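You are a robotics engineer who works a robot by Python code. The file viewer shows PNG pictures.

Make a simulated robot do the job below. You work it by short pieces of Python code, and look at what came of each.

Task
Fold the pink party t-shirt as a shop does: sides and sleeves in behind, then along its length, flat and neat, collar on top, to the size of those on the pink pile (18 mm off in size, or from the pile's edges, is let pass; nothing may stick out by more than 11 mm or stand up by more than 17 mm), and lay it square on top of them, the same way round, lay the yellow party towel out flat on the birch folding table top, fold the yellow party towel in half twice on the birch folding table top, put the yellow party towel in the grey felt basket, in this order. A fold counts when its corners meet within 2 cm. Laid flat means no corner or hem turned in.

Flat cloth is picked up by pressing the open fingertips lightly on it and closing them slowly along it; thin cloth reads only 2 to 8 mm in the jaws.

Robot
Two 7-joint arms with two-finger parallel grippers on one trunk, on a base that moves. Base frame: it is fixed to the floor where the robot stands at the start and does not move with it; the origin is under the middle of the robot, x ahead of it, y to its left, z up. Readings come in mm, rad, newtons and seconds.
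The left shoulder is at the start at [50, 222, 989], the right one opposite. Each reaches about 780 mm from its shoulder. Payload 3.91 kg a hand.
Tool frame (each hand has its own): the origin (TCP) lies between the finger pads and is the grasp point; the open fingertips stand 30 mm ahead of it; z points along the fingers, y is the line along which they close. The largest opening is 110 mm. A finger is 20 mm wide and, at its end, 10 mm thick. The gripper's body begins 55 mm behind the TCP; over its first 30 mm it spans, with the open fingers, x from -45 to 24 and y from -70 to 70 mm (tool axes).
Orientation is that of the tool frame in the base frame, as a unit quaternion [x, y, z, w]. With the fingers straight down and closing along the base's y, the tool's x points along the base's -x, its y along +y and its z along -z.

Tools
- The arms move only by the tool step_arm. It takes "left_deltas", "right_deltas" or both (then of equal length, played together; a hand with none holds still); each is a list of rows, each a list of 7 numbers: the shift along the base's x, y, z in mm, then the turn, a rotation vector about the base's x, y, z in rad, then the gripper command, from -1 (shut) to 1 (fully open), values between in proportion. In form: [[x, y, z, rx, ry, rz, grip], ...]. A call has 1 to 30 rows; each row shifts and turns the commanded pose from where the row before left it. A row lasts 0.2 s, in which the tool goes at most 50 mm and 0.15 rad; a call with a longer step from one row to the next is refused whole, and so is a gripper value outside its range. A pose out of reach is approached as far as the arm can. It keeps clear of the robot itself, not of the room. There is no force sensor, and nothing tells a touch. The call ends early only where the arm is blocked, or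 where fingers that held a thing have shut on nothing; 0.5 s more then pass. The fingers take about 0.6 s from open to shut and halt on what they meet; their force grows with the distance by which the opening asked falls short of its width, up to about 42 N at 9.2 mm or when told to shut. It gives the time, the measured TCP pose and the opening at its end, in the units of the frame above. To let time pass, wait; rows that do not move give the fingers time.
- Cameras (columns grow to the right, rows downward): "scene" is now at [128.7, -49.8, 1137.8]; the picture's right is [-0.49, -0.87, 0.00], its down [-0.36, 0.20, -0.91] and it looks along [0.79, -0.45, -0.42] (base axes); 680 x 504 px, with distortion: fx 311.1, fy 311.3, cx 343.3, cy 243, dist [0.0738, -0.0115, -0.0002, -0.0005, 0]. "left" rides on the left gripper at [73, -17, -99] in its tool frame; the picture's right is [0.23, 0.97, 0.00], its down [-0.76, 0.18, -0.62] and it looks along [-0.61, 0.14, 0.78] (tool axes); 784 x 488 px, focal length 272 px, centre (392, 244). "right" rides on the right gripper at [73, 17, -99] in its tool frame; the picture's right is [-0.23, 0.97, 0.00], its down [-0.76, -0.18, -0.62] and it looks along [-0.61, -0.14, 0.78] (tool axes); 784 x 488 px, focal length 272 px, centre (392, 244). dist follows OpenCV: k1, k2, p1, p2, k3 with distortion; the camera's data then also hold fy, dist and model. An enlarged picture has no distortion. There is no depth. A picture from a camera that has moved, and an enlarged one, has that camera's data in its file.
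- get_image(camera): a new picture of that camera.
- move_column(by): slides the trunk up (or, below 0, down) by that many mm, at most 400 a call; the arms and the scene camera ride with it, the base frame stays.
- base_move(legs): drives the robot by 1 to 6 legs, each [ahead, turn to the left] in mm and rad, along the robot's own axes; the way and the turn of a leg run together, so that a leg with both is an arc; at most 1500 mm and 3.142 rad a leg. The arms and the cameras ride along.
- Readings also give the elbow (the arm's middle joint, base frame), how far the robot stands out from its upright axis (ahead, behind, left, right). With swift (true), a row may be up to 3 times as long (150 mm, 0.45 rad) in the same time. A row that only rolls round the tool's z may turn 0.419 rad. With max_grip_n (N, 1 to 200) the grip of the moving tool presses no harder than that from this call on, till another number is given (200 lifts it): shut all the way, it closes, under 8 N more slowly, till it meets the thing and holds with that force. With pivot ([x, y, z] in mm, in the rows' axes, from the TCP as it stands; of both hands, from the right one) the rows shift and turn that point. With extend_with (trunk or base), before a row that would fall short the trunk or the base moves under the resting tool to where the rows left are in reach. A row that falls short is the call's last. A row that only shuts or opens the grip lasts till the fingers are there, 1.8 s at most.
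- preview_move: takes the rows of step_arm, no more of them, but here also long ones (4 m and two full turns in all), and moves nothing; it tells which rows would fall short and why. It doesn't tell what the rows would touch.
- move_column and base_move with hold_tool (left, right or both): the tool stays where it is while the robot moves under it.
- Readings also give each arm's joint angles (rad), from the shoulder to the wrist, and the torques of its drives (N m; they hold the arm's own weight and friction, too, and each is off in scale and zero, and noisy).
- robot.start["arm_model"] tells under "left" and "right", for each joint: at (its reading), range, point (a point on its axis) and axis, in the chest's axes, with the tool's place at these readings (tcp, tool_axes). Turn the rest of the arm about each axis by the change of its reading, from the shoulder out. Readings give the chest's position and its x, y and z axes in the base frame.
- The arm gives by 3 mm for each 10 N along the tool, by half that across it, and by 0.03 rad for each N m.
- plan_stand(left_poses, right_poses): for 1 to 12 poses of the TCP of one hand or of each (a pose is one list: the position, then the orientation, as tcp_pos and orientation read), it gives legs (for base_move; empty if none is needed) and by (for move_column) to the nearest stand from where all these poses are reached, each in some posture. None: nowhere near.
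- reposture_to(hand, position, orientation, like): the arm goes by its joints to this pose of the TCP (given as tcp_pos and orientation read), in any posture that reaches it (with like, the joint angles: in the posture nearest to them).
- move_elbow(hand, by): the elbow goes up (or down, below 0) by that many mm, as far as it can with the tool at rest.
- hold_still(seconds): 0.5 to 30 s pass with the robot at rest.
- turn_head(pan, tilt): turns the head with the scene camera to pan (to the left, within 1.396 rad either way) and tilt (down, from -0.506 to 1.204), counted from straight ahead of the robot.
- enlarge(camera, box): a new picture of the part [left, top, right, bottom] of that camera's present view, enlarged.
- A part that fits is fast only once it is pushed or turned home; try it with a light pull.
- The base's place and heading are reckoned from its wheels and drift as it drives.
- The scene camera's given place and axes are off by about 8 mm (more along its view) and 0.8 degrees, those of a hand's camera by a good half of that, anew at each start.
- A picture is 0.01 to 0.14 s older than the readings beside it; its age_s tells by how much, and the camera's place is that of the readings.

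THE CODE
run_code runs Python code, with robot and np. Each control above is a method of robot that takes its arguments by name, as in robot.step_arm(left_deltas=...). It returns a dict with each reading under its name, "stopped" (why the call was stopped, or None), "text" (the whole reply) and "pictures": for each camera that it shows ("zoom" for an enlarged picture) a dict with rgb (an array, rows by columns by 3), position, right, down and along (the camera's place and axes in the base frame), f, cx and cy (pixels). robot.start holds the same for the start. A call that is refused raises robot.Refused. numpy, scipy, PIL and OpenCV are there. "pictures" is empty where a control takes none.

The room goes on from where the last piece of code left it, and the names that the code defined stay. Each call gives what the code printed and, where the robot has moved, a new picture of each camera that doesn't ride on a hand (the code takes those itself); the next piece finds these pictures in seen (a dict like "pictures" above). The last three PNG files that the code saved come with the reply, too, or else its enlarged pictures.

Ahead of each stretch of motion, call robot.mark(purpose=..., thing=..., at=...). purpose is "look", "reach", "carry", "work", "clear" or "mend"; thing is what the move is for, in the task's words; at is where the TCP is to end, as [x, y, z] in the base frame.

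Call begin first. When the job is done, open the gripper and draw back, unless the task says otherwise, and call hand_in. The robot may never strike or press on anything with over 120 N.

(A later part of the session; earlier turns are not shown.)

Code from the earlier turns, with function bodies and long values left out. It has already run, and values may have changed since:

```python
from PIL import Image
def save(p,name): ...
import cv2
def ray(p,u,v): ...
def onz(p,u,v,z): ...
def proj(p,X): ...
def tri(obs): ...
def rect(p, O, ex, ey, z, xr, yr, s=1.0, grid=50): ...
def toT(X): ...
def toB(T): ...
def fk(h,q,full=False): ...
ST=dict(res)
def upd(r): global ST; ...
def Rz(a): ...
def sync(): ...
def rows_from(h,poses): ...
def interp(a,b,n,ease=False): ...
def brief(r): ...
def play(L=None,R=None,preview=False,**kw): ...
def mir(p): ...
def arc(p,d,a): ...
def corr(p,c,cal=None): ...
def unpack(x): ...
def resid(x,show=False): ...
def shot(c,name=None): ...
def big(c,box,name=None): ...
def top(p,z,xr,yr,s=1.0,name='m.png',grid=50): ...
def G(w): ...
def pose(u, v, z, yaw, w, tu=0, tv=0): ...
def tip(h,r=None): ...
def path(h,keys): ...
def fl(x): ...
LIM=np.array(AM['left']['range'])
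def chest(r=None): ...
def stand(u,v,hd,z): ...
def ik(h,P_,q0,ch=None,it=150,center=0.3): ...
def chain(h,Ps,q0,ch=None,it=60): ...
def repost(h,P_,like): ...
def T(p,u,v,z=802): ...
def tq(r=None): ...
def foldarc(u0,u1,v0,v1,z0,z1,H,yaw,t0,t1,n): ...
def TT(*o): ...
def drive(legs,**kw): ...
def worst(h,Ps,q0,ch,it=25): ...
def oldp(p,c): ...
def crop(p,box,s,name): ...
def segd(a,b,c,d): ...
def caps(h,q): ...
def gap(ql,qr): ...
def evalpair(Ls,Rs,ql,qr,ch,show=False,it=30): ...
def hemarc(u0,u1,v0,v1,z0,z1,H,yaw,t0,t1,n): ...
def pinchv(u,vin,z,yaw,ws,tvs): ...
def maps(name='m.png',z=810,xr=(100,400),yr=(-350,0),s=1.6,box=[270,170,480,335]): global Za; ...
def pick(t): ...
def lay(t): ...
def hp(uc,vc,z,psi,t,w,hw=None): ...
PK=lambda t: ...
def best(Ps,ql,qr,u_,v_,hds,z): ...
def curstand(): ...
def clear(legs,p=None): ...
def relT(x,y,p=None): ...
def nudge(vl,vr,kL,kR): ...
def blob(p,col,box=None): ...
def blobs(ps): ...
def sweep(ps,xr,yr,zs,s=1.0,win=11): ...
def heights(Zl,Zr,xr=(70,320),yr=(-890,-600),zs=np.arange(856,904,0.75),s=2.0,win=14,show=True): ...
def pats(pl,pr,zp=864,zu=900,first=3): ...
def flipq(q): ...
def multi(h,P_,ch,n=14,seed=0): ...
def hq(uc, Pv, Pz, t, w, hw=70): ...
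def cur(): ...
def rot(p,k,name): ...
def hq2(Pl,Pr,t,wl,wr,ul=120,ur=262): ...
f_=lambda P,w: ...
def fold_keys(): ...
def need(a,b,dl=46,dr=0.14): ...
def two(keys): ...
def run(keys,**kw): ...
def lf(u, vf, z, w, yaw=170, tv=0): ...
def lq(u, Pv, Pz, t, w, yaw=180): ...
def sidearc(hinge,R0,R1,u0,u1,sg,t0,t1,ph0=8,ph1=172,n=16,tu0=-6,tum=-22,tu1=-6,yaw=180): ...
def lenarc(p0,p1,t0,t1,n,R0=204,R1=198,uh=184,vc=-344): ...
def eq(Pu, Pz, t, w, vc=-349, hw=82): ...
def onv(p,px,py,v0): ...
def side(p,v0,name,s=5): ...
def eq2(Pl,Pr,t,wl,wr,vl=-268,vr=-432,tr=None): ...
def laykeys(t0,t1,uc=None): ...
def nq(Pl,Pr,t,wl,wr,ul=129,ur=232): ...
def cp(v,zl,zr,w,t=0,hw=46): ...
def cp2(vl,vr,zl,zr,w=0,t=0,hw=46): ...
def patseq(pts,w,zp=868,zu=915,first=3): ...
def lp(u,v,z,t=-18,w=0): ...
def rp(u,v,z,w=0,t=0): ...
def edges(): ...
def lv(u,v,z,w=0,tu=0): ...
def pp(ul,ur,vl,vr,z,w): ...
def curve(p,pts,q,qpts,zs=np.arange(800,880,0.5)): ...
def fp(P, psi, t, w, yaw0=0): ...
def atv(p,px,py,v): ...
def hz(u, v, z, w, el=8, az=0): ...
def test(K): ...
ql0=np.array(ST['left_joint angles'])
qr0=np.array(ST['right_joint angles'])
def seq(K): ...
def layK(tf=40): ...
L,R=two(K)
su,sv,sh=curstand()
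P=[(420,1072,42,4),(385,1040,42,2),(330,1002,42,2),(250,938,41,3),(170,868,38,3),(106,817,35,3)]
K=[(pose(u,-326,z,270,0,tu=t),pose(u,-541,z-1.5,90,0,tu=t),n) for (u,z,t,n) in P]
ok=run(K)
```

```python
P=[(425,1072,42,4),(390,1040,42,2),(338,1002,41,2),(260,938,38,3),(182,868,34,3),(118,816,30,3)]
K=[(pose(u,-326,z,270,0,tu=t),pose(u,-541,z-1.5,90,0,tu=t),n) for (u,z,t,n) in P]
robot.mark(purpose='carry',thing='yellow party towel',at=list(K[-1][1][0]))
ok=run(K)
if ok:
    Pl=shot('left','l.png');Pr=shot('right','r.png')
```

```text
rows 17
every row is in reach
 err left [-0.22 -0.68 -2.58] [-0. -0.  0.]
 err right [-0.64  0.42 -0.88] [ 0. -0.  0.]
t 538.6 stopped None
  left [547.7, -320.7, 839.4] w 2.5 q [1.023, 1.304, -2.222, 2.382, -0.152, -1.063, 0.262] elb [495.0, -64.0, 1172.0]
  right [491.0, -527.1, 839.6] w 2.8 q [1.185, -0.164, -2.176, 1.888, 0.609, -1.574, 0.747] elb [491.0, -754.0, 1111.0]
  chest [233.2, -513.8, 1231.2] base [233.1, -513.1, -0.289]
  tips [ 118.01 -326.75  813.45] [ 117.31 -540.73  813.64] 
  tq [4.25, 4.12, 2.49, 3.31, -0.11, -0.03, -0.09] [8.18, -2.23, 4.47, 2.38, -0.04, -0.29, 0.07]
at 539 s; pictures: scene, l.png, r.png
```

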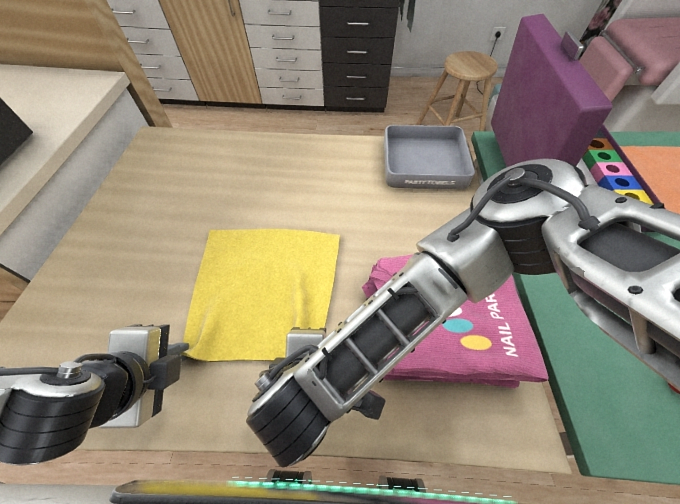

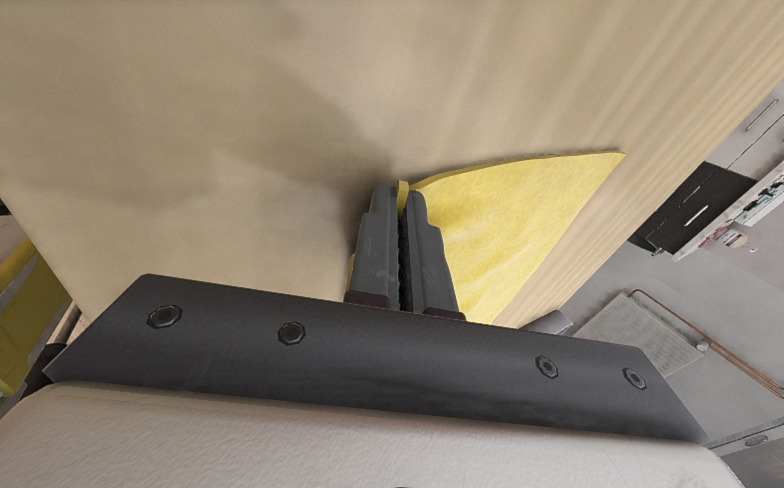

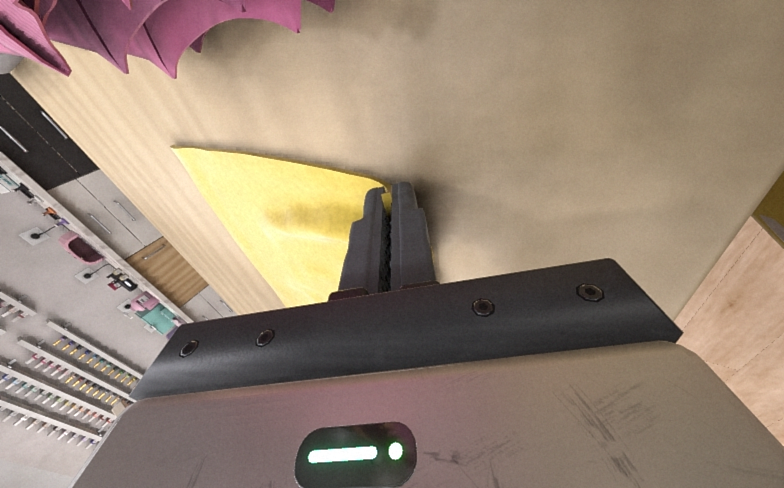

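```python
Zs=big('scene',[150,210,370,380],'z1.png')
top(Zs,804,(60,400),(-610,-260),2.2,'m.png',20)
```

```text
at 539 s; pictures: z1.png, m.png
```

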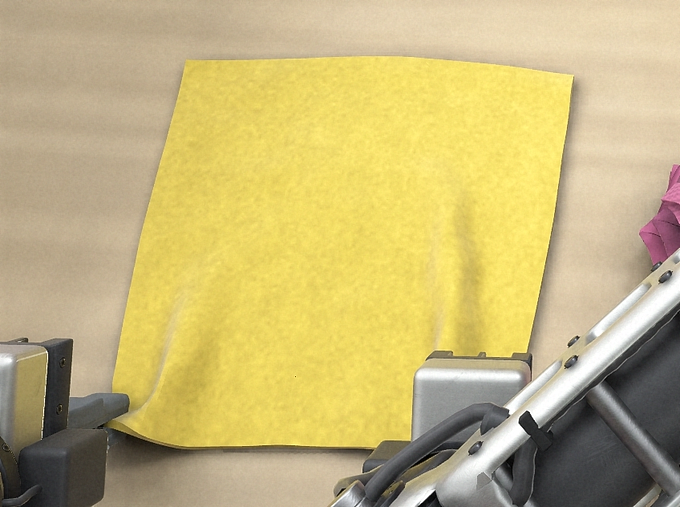

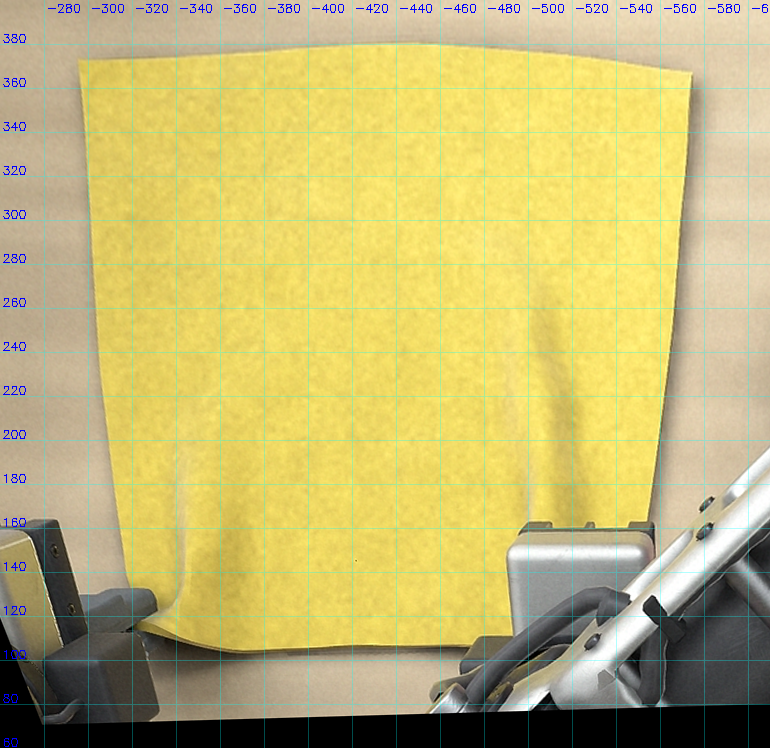

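```python
K=[(pose(116,-310,815,274,0,tu=30),pose(116,-557,813,86,0,tu=30),3)]
robot.mark(purpose='work',thing='yellow party towel',at=list(K[-1][1][0]))
ok=run(K)
if ok:
    Zs=big('scene',[150,210,370,380]);top(Zs,804,(60,400),(-610,-260),2.2,'m.png',20)
```

```text
rows 3
every row is in reach
 err left [ 0.52 -0.74 -2.48] [ 0. -0.  0.]
 err right [-0.72  0.64 -0.88] [-0.  0.  0.]
t 539.8 stopped None
  left [550.7, -304.8, 838.5] w 2.5 q [1.016, 1.368, -2.215, 2.368, -0.169, -0.998, 0.305] elb [481.0, -54.0, 1181.0]
  right [484.8, -541.8, 838.1] w 2.8 q [1.175, -0.113, -2.185, 1.937, 0.572, -1.588, 0.819] elb [488.0, -769.0, 1107.0]
  chest [233.2, -513.8, 1231.2] base [233.1, -513.1, -0.289]
  tips [ 116.75 -310.48  812.55] [ 115.13 -556.58  812.11] 
  tq [3.44, 4.6, 2.57, 3.46, -0.14, -0.18, 0.01] [7.47, -2.67, 4.36, 2.17, -0.18, -0.48, 0.14]
at 540 s; pictures: scene, m.png
```

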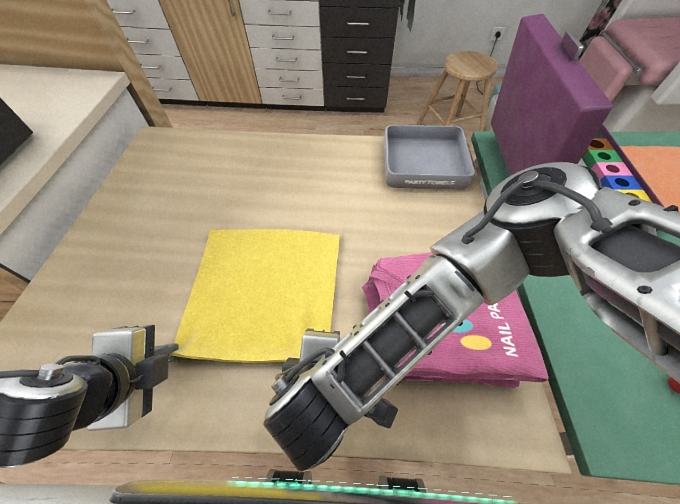

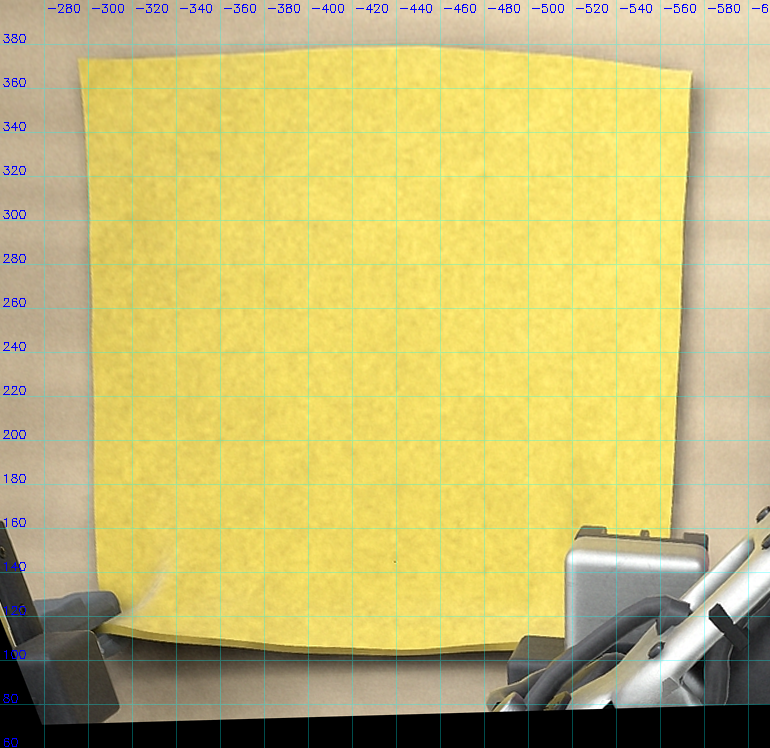

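```python
robot.mark(purpose='clear',thing='yellow party towel',at=list(pose(150,-560,905,90,30,tu=5)[0]))
K=[(pose(115,-306,815,274,0,tu=30),pose(115,-561,813,86,0,tu=30),1),(pose(112,-306,815.5,274,24,tu=28),pose(112,-561,814,86,24,tu=28),2),(pose(98,-305,816,272,28,tu=23),pose(98,-562,814.5,88,28,tu=23),2),
(pose(98,-305,850,270,30,tu=16),pose(98,-562,850,90,30,tu=16),2),(pose(165,-305,915,270,34,tu=4),pose(165,-565,915,90,34,tu=4),3)]
ok=run(K)
if ok:
    Pl=shot('left','l.png');Pr=shot('right','r.png');Zs=big('scene',[150,210,370,380]);top(Zs,804,(60,400),(-610,-260),2.2,'m.png',20)
```

```text
rows 10
every row is in reach
 err left [ 0.66 -1.26 -2.53] [-0. -0.  0.]
 err right [-0.37  0.57 -0.43] [ 0.  0. -0.]
t 542.5 stopped None
  left [611.9, -316.7, 942.4] w 34.8 q [1.477, 1.388, -1.883, 2.311, 1.213, -1.248, -0.562] elb [495.0, -58.0, 1218.0]
  right [542.8, -565.8, 944.5] w 34.8 q [1.419, 0.14, -1.766, 1.904, 1.29, -1.429, 0.216] elb [494.0, -845.0, 1182.0]
  chest [233.2, -513.8, 1230.8] base [233.1, -513.1, -0.289]
  tips [ 166.1  -306.09  912.48] [ 164.4  -564.5   914.57] 
  tq [5.84, 1.19, 4.82, 1.08, -0.02, 0.08, 0.03] [10.08, -0.43, 5.26, 1.02, -0.02, -0.11, 0.18]
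at 543 s; pictures: scene, l.png, r.png, m.png
```

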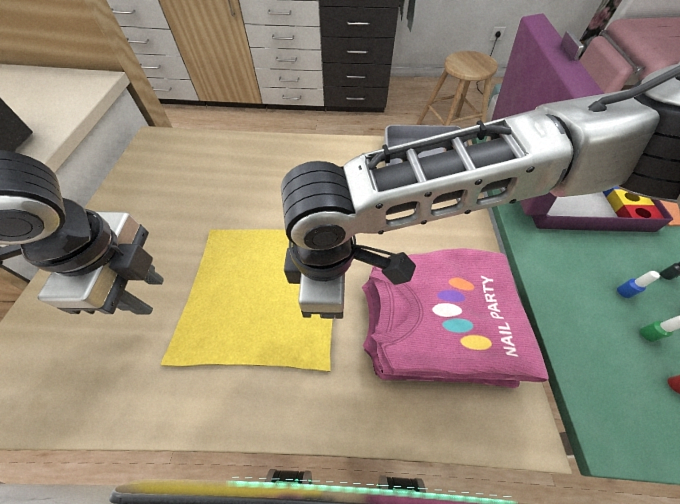

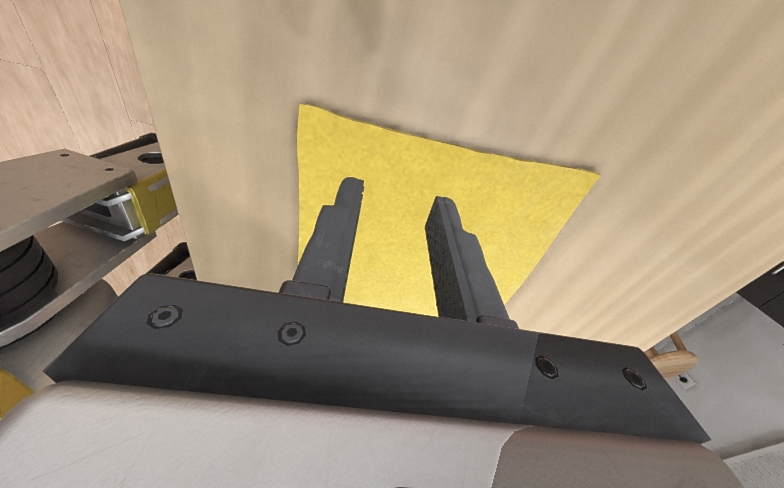

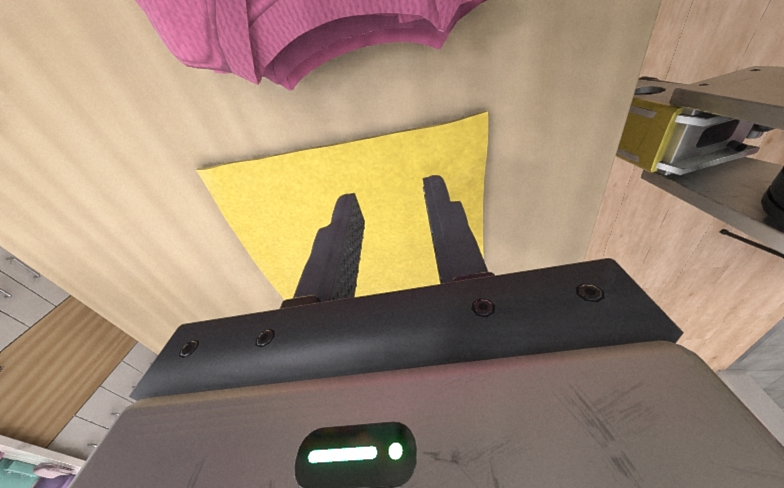

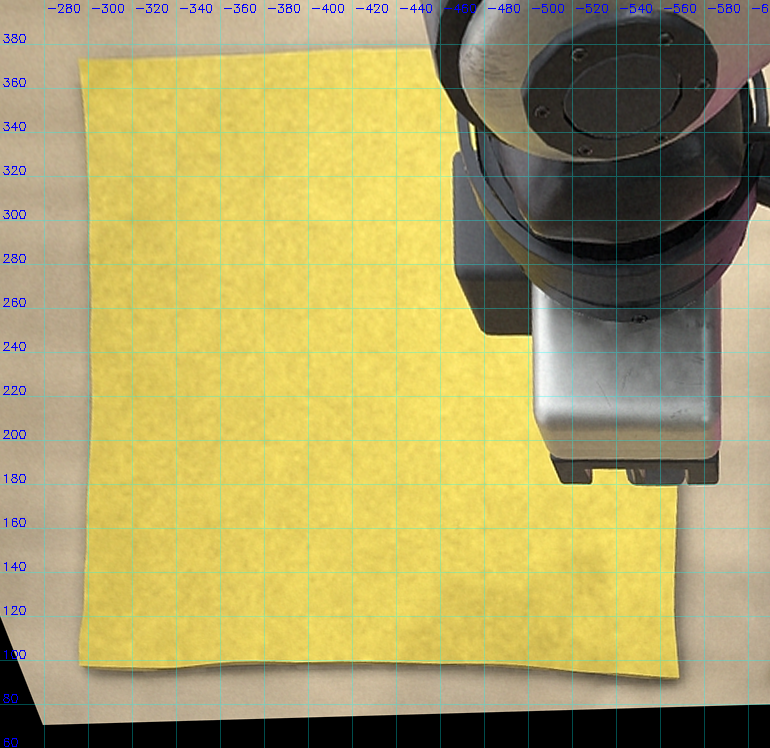

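```python
Zl=big('left',[280,80,620,290],'z1.png');Zr=big('right',[180,90,520,300],'z2.png');Zs=big('scene',[150,210,370,380],'z3.png')
def ymask(p):
    h=cv2.cvtColor(p['rgb'],cv2.COLOR_RGB2HSV).astype(int);return ((h[...,0]>18)&(h[...,0]<34)&(h[...,1]>115)).astype(np.uint8)
def corner(p,guess,dirn,z=804,r=30):
    m=ymask(p);ys,xs=np.nonzero(m);g=proj(p,toB([guess[0],guess[1],z]))[0];k=(abs(xs-g[0])<150)&(abs(ys-g[1])<150);xs,ys=xs[k],ys[k]
    e=cv2.Canny(m*255,50,150);k=e[ys,xs]>0;xs,ys=xs[k],ys[k]
    X=np.array([T(p,x,y,z) for x,y in zip(xs,ys)]);k=np.hypot(X[:,0]-guess[0],X[:,1]-guess[1])<r;X=X[k];i=(X[:,:2]@np.array(dirn)).argmax();return (xs[k][i],ys[k][i]),np.round(X[i],1)
for n,p,g,d in [('NL',Zl,(97,-296),(-1,1)),('FL',Zl,(373,-296),(1,1)),('NR',Zr,(92,-568),(-1,-1)),('FR',Zr,(367,-574),(1,-1))]:
    a=corner(p,g,d);print(n,a,end=' ')
    try:
        b=corner(Zs,g,d);print(b,TT((p,*a[0]),(Zs,*b[0])))
    except Exception as e: print()
```

```text
NL ((np.int64(47), np.int64(56)), array([  98.8, -295.2,  804. ])) ((np.int64(50), np.int64(455)), array([  97.7, -296.6,  804. ])) (array([  98.3, -295.6,  802.1]), [0.2, 0.2])
FL ((np.int64(738), np.int64(221)), array([ 376.9, -298.5,  804. ])) ((np.int64(187), np.int64(59)), array([ 372.9, -296.5,  804. ])) (array([ 371.9, -297.6,  807.3]), [1.2, 1.2])
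NR ((np.int64(708), np.int64(51)), array([  92.9, -567.7,  804. ])) ((np.int64(542), np.int64(481)), array([  91.8, -567.1,  804. ])) (array([  92.4, -567. ,  801.5]), [0.0, 0.0])
FR ((np.int64(41), np.int64(184)), array([ 364.4, -573.6,  804. ])) ((np.int64(609), np.int64(84)), array([ 359.4, -600. ,  804. ])) (array([ 296.1, -596.2,  882.3]), [5.1, 5.1])
at 543 s; pictures: z1.png, z2.png, z3.png
```

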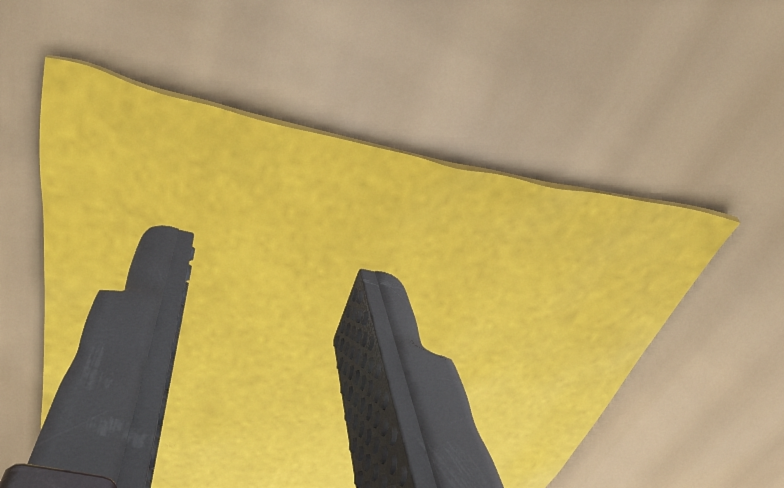

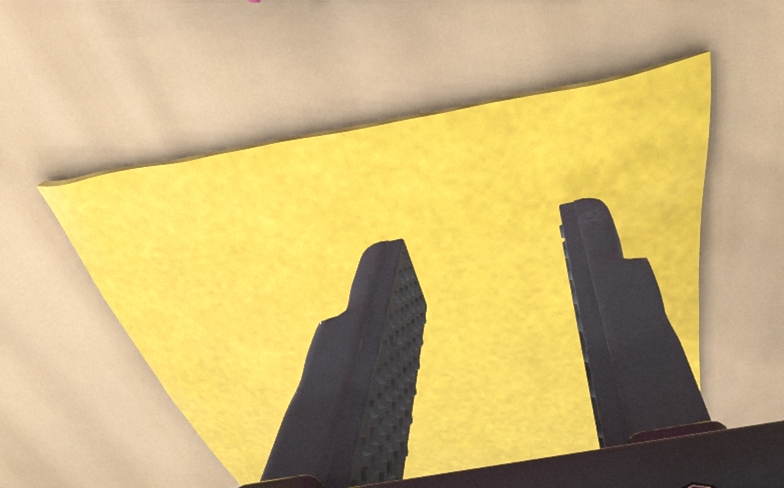

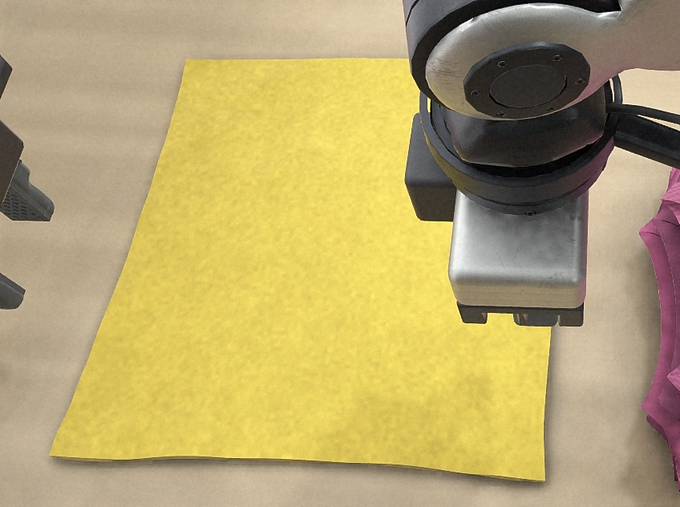

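```python
robot.mark(purpose='reach',thing='yellow party towel',at=list(pose(344,-560,803,90,36)[0]))
K=[(pose(335,-311,860,270,36,tu=2),pose(330,-560,860,90,36,tu=2),5),(pose(350.5,-310.5,811,270,36),pose(344.5,-560,809,90,36),3)]
ok=run(K)
if ok:
    Zl=big('left',[280,110,520,290],'z1.png');Zr=big('right',[270,110,510,290],'z2.png')
    print(corner(Zl,(373,-297),(1,1)),corner(Zr,(366,-574),(1,-1)))
```

```text
rows 8
every row is in reach
 err left [ 0.15 -0.84 -3.1 ] [-0.01  0.   -0.  ]
 err right [-0.74 -0.11 -0.4 ] [0. 0. 0.]
t 544.6 stopped None
  left [791.0, -370.7, 837.9] w 34.8 q [1.274, 0.766, -1.794, 1.276, 1.482, -1.094, -0.993] elb [606.1, -192.0, 1160.0]
  right [719.0, -609.2, 838.6] w 34.8 q [1.216, -0.122, -1.744, 0.784, 1.407, -1.237, -0.628] elb [497.0, -765.0, 1126.0]
  chest [233.1, -513.9, 1231.4] base [233.1, -513.1, -0.289]
  tips [ 350.89 -311.44  807.9 ] [ 343.72 -560.23  808.6 ] 
  tq [12.69, 2.86, 5.36, -0.07, 0.06, 0.05, -0.04] [13.66, -2.52, 3.28, 0.78, 0.05, -0.05, 0.13]
((np.int64(500), np.int64(200)), array([ 371. , -296.1,  804. ])) ((np.int64(266), np.int64(201)), array([ 366.8, -573.8,  804. ]))
at 545 s; pictures: scene, z1.png, z2.png
```

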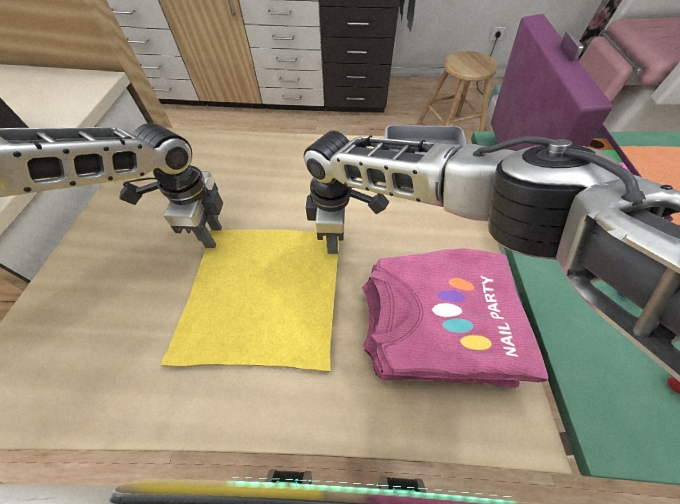

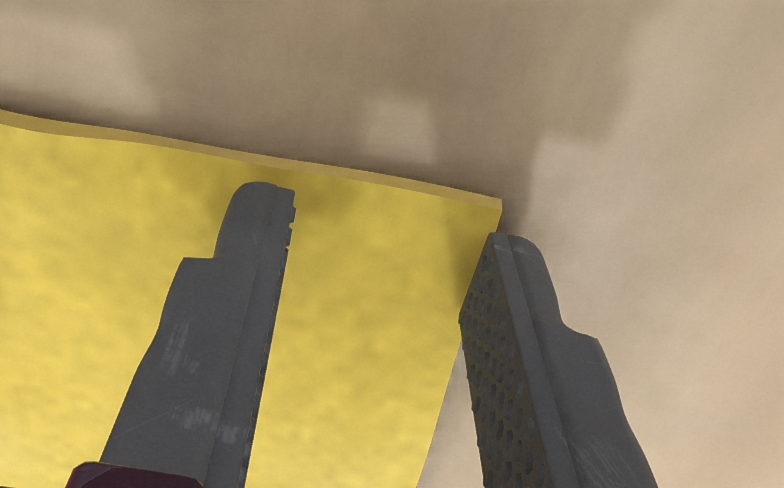

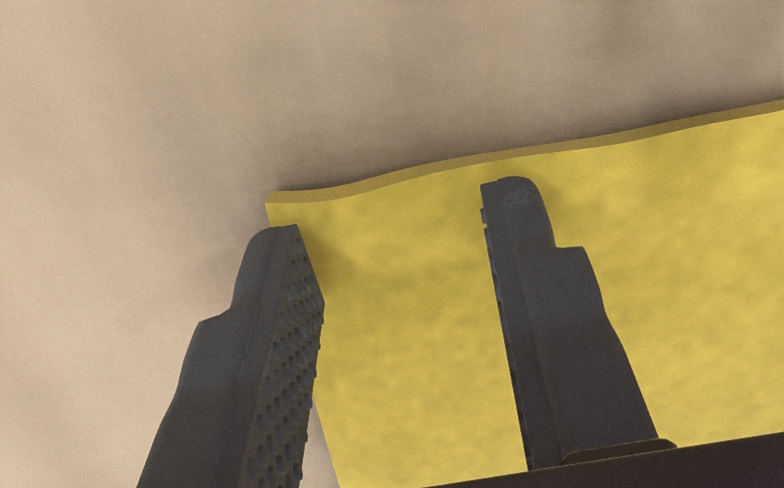

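```python
robot.mark(purpose='reach',thing='yellow party towel',at=list(pose(330,-560,803,90,0)[0]))
K=[(pose(347.5,-310,804.7,270,36),pose(344.5,-560,802.1,90,36),2),(pose(347.5,-310,804.7,270,36),pose(344.5,-560,802.1,90,36),1),(pose(335,-310,804.7,270,9),pose(332,-560,802.1,90,9),6),(pose(333.5,-310,805.5,270,0),pose(330.5,-560,803,90,0),2),(pose(333.5,-310,807,270,0),pose(330.5,-560,804.5,90,0),1)]
ok=run(K)
if ok:
    Zl=big('left',[280,110,520,290],'z1.png');Zr=big('right',[270,110,510,290],'z2.png')
```

```text
rows 12
every row is in reach
 err left [ 0.33 -1.58 -2.4 ] [-0.01 -0.   -0.  ]
 err right [-0.63 -0.08 -0.1 ] [-0.  0. -0.]
t 553.2 stopped None
  left [774.9, -366.5, 834.6] w 4.8 q [1.265, 0.81, -1.803, 1.363, 1.44, -1.08, -0.939] elb [600.0, -180.0, 1161.0]
  right [705.6, -605.5, 834.4] w 5.0 q [1.21, -0.089, -1.752, 0.878, 1.377, -1.236, -0.557] elb [493.9, -774.0, 1124.0]
  chest [233.0, -513.8, 1231.3] base [233.1, -513.1, -0.289]
  tips [ 334.37 -311.54  804.6 ] [ 329.88 -560.29  804.4 ] 
  tq [11.58, 2.53, 5.19, -0.14, 0.08, -0.08, -0.01] [12.1, -1.37, 3.07, 0.82, 0.19, -0.29, 0.13]
at 553 s; pictures: scene, z1.png, z2.png
```

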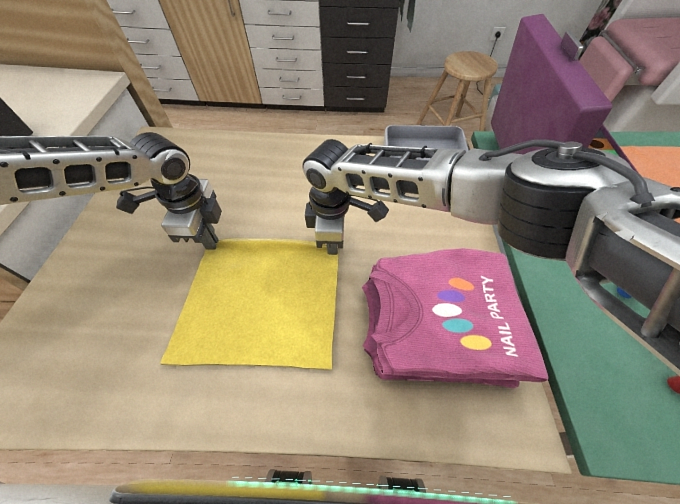

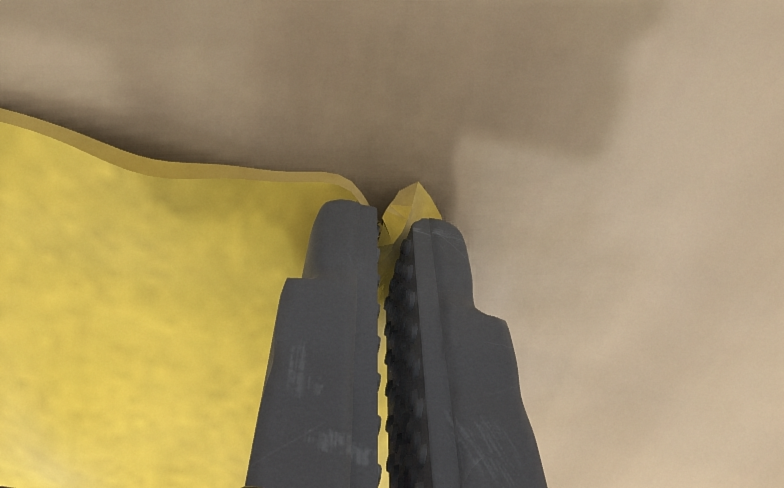

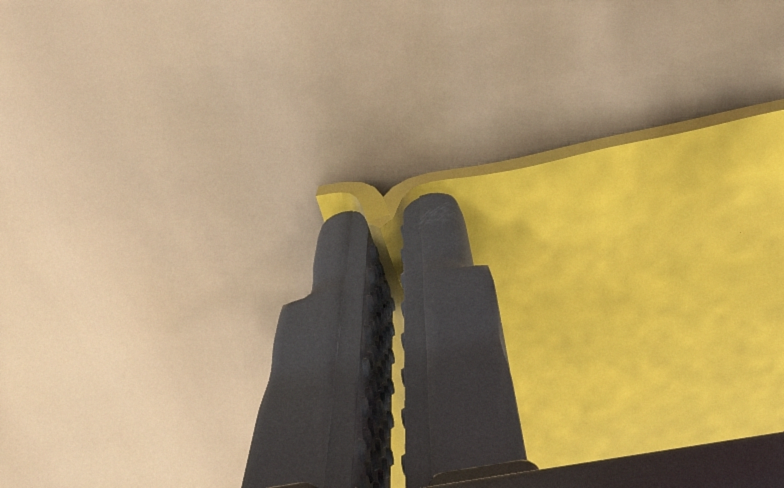

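```python
def tarc(n=12):
    K=[]
    for i in range(1,n+1):
        s=i/n;s=0.6*s+0.4*(3*s*s-2*s**3);a=np.pi*s;c=(1-np.cos(a))/2;h=76*np.sin(a)+15*s;t=30*s**1.3
        K.append((pose(333.5+(141-333.5)*c,-310+2*s,807+h,270,0,tu=t),pose(330.5+(136-330.5)*c,-560+3.5*s,804.5+h,90,0,tu=t),1))
    return K
K=tarc()
robot.mark(purpose='work',thing='yellow party towel',at=list(K[-1][1][0]))
ok=run(K)
if ok:
    Zl=big('left',[280,110,520,290],'z1.png');Zr=big('right',[270,110,510,290],'z2.png');Zs=big('scene',[150,250,370,400],'z3.png')
```

```text
rows 12
every row is in reach
 err left [ 0.87 -1.03 -2.08] [-0.  0. -0.]
 err right [-1.05 -0.41 -0.78] [0.   0.   0.01]
t 556.6 stopped None
  left [575.7, -309.7, 845.9] w 4.5 q [0.934, 1.389, -2.012, 2.349, -0.024, -0.953, 0.11] elb [476.0, -52.0, 1182.0]
  right [503.9, -547.6, 844.7] w 5.0 q [1.216, -0.08, -2.157, 1.93, 0.597, -1.545, 0.703] elb [492.0, -779.0, 1118.0]
  chest [233.2, -513.8, 1231.0] base [233.1, -513.1, -0.289]
  tips [ 142.01 -308.87  819.87] [ 134.98 -557.05  818.65] 
  tq [4.61, 5.87, 3.35, 2.9, -0.21, -0.03, -0.06] [8.52, -1.57, 4.04, 2.07, -0.18, -0.4, 0.1]
at 557 s; pictures: scene, z1.png, z2.png, z3.png
```

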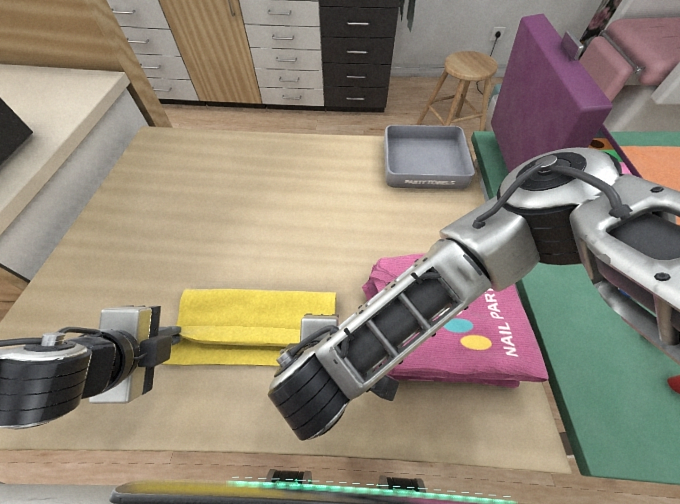

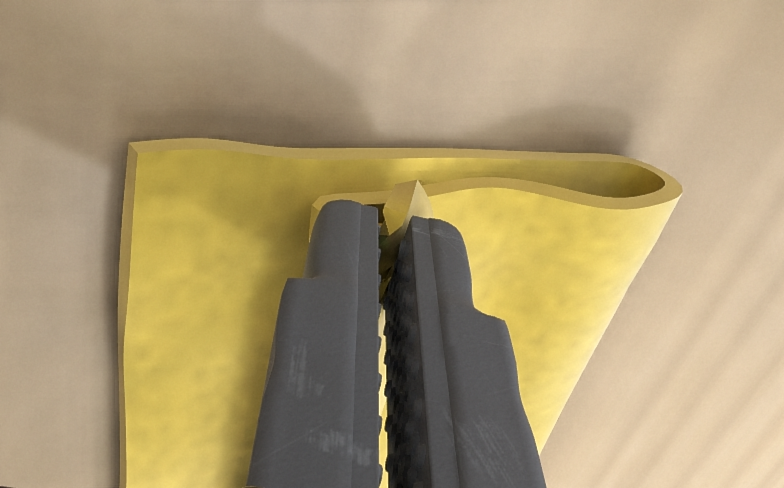

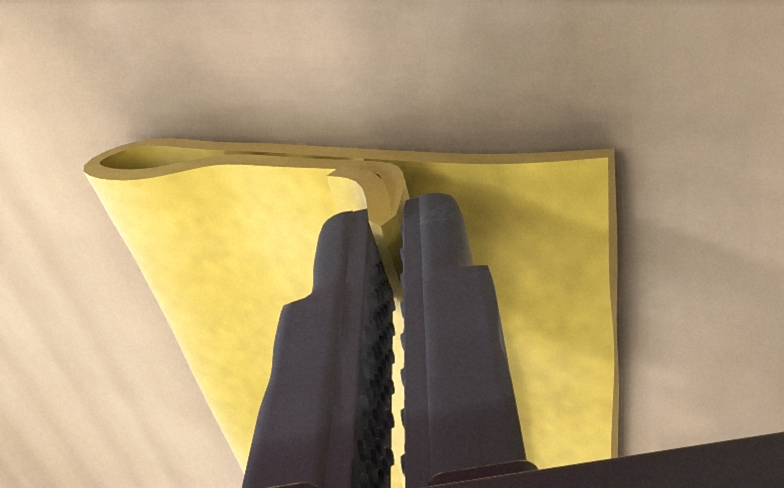

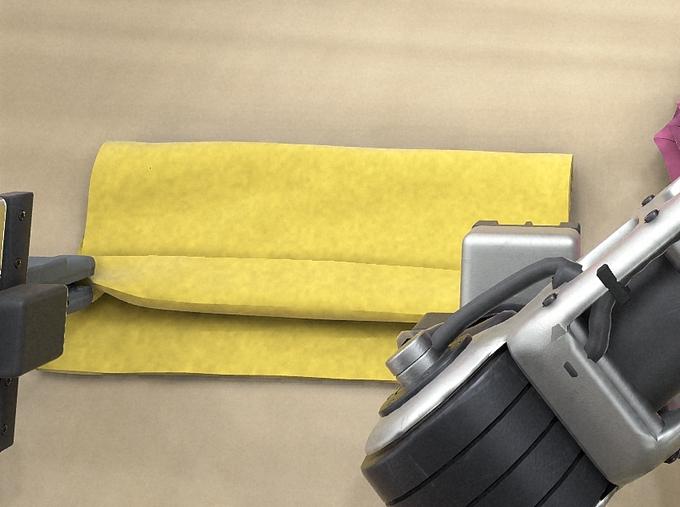

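```python
print('NL',T(Zl,131,147,803.5),'foldL',TT((Zl,682,190),(Zs,104,143)),T(Zl,682,190,810))
print('NR',T(Zr,612,153,803.5),'foldR',TT((Zr,85,168),(Zs,573,155)),T(Zr,85,168,809))
print('hookL',T(Zl,313,205,812),'hookR',T(Zr,403,168,809))
top(Zs,808,(60,280),(-610,-260),2.2,'m.png',20)
```

```text
NL [  99.54 -293.25  803.5 ] foldL (array([ 223.8, -297.5,  819.8]), [1.1, 1.1]) [ 241.51 -303.18  810.  ]
NR [  95.3  -570.49  803.5 ] foldR (array([ 223.8, -571.9,  817.5]), [0.8, 0.8]) [ 236.84 -566.59  809.  ]
hookL [ 130.3  -300.69  812.  ] hookR [ 135.18 -569.37  809.  ]
at 557 s; pictures: m.png
```

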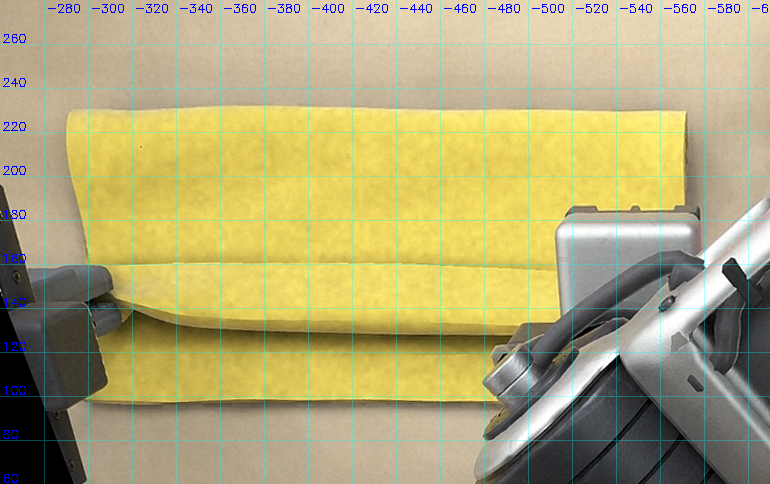

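```python
robot.mark(purpose='clear',thing='yellow party towel',at=list(pose(120,-557,818,90,76,tu=8)[0]))
K=[(pose(141,-308,820,270,20,tu=26),pose(136,-557,818.5,90,20,tu=26),1),(pose(125,-308,818.5,270,76,tu=8),pose(120,-557,817,90,76,tu=8),4),(pose(125,-308,818.5,270,76,tu=8),pose(120,-557,817,90,76,tu=8),1)]
ok=run(K)
if ok:
    Zl=big('left',[250,100,550,290],'z1.png');Zr=big('right',[240,100,540,290],'z2.png');Zs=big('scene',[150,250,370,400],'z3.png')
```

```text
rows 6
every row is in reach
 err left [ 0.56 -0.68 -2.01] [-0.01 -0.   -0.  ]
 err right [-1.03 -0.68 -1.11] [ 0. -0.  0.]
t 558.4 stopped None
  left [570.4, -308.0, 846.2] w 76.2 q [1.197, 1.342, -2.042, 2.279, 0.735, -0.984, -0.316] elb [497.0, -62.0, 1191.0]
  right [498.8, -547.0, 845.6] w 75.5 q [1.244, 0.038, -2.004, 1.874, 0.972, -1.323, 0.421] elb [489.0, -814.0, 1127.0]
  chest [233.2, -513.8, 1230.5] base [233.1, -513.1, -0.289]
  tips [ 125.79 -308.67  816.5 ] [ 119.18 -557.79  815.89] 
  tq [5.05, 3.19, 3.81, 2.54, -0.07, -0.01, 0.03] [9.08, -1.94, 4.64, 1.58, 0.04, -0.22, 0.1]
at 558 s; pictures: scene, z1.png, z2.png, z3.png
```

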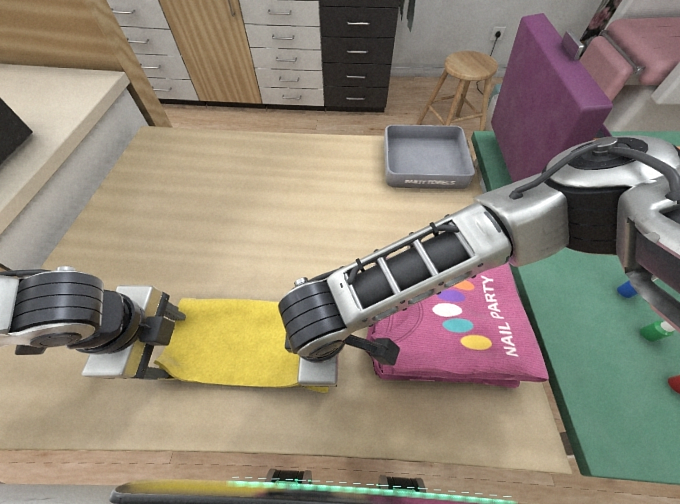

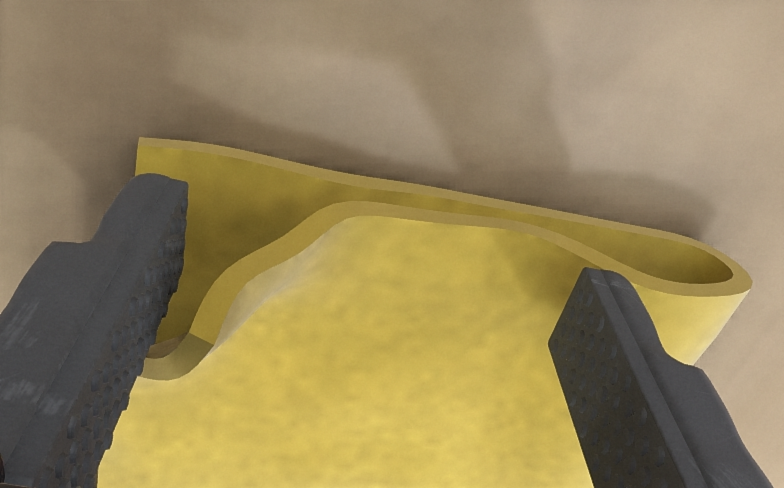

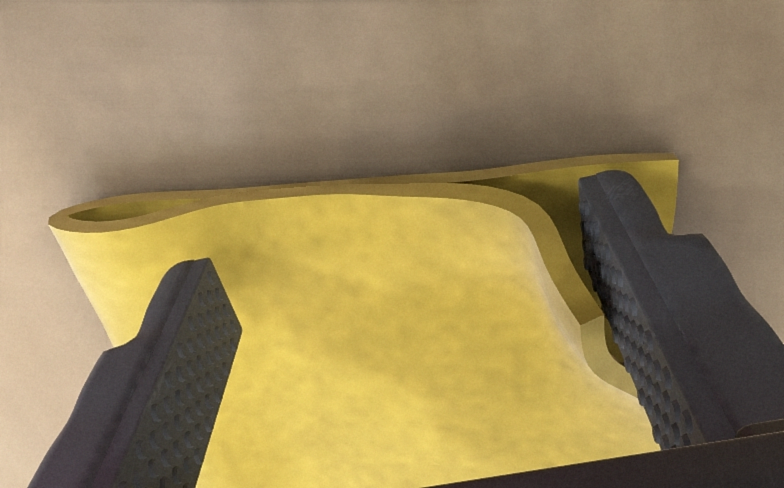

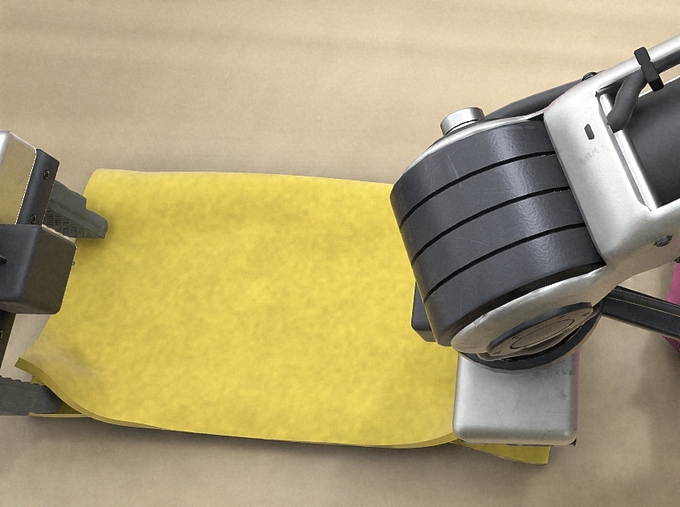

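```python
robot.mark(purpose='clear',thing='yellow party towel',at=list(pose(110,-570,900,90,100,tu=2)[0]))
K=[(pose(106,-306,820,270,108,tu=4),pose(100,-560,818.5,90,108,tu=4),3),(pose(104,-296,850,270,108,tu=3),pose(98,-570,850,90,108,tu=3),2),(pose(120,-290,900,270,100,tu=2),pose(120,-578,905,90,100,tu=2),2)]
ok=run(K)
if ok:
    Zl=big('left',[220,40,560,290],'z1.png');Zr=big('right',[230,40,570,290],'z2.png');Zs=big('scene',[130,270,370,420],'z3.png')
```

```text
rows 7
every row is in reach
 err left [ 0.45 -0.45 -2.18] [-0. -0. -0.]
 err right [-1.05 -0.59 -1.18] [ 0.01 -0.    0.  ]
t 560.2 stopped None
  left [573.2, -289.9, 927.8] w 100.5 q [1.372, 1.522, -1.878, 2.395, 1.148, -1.218, -0.6] elb [458.0, -39.0, 1218.0]
  right [496.3, -568.0, 933.8] w 100.2 q [1.391, 0.164, -1.808, 2.046, 1.253, -1.426, 0.335] elb [489.0, -852.0, 1173.0]
  chest [233.2, -513.8, 1230.4] base [233.1, -513.1, -0.289]
  tips [ 120.64 -290.42  897.82] [ 119.14 -578.66  903.82] 
  tq [4.77, 1.93, 4.67, 1.3, 0.13, 0.0, -0.04] [10.02, -0.22, 5.0, 1.52, 0.11, -0.22, 0.13]
at 560 s; pictures: scene, z1.png, z2.png, z3.png
```

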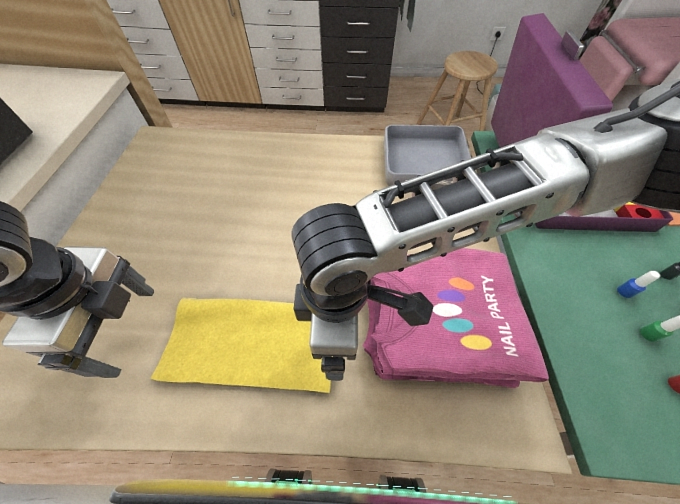

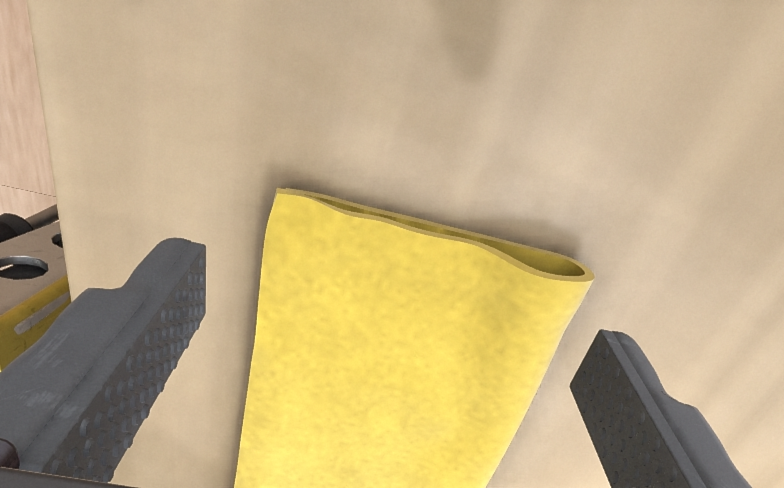

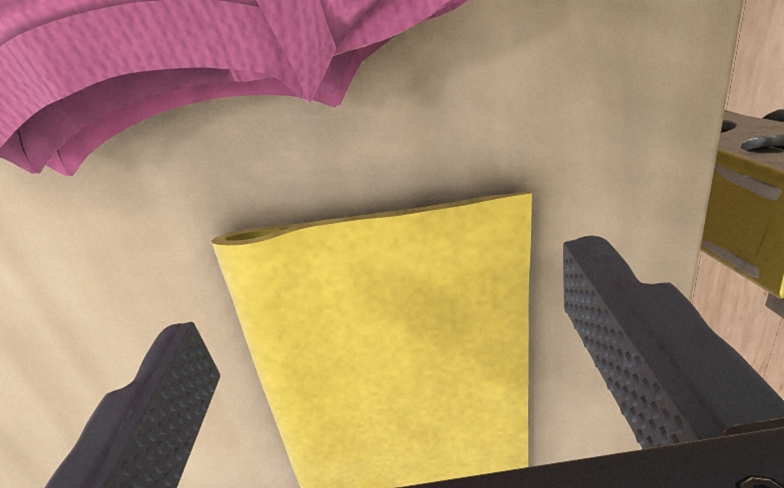

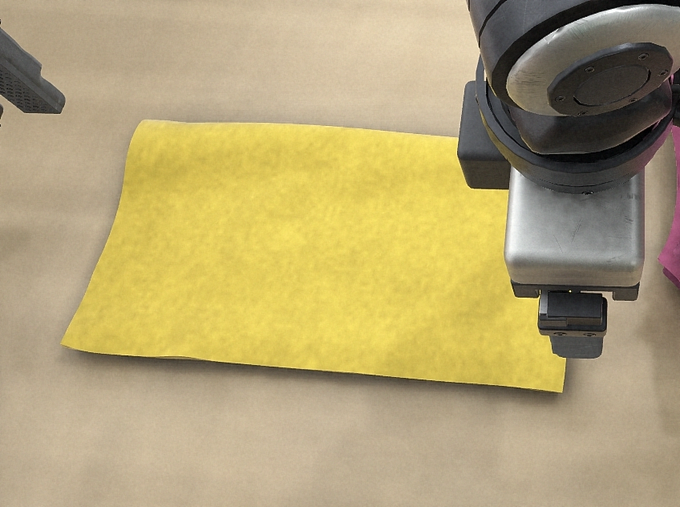

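```python
Al=big('left',[320,110,420,180]);Ar=big('right',[440,115,540,185]);Image.fromarray(np.hstack([Al['rgb'],Ar['rgb']])).save('z1.png')
print('NL',TT((Zl,277,190),(Zs,62,344)),'NR',TT((Zr,532,194),(Zs,563,391)))
print('foldL',T(Zl,594,279,810),TT((Zl,590,281),(Zs,143,121)),'foldR',T(Zr,212,240,809))
a=top(Zs,807,(40,260),(-610,-260),2.2,'m.png',20)
```

```text
NL (array([  76.1, -293.6,  809.9]), [0.1, 0.1]) NR (array([  59.8, -569.4,  814. ]), [0.4, 0.4])
foldL [ 214.18 -301.98  810.  ] (array([ 206.9, -299.6,  818.8]), [1.1, 1.1]) foldR [ 196.92 -576.78  809.  ]
at 560 s; pictures: z1.png, m.png
```

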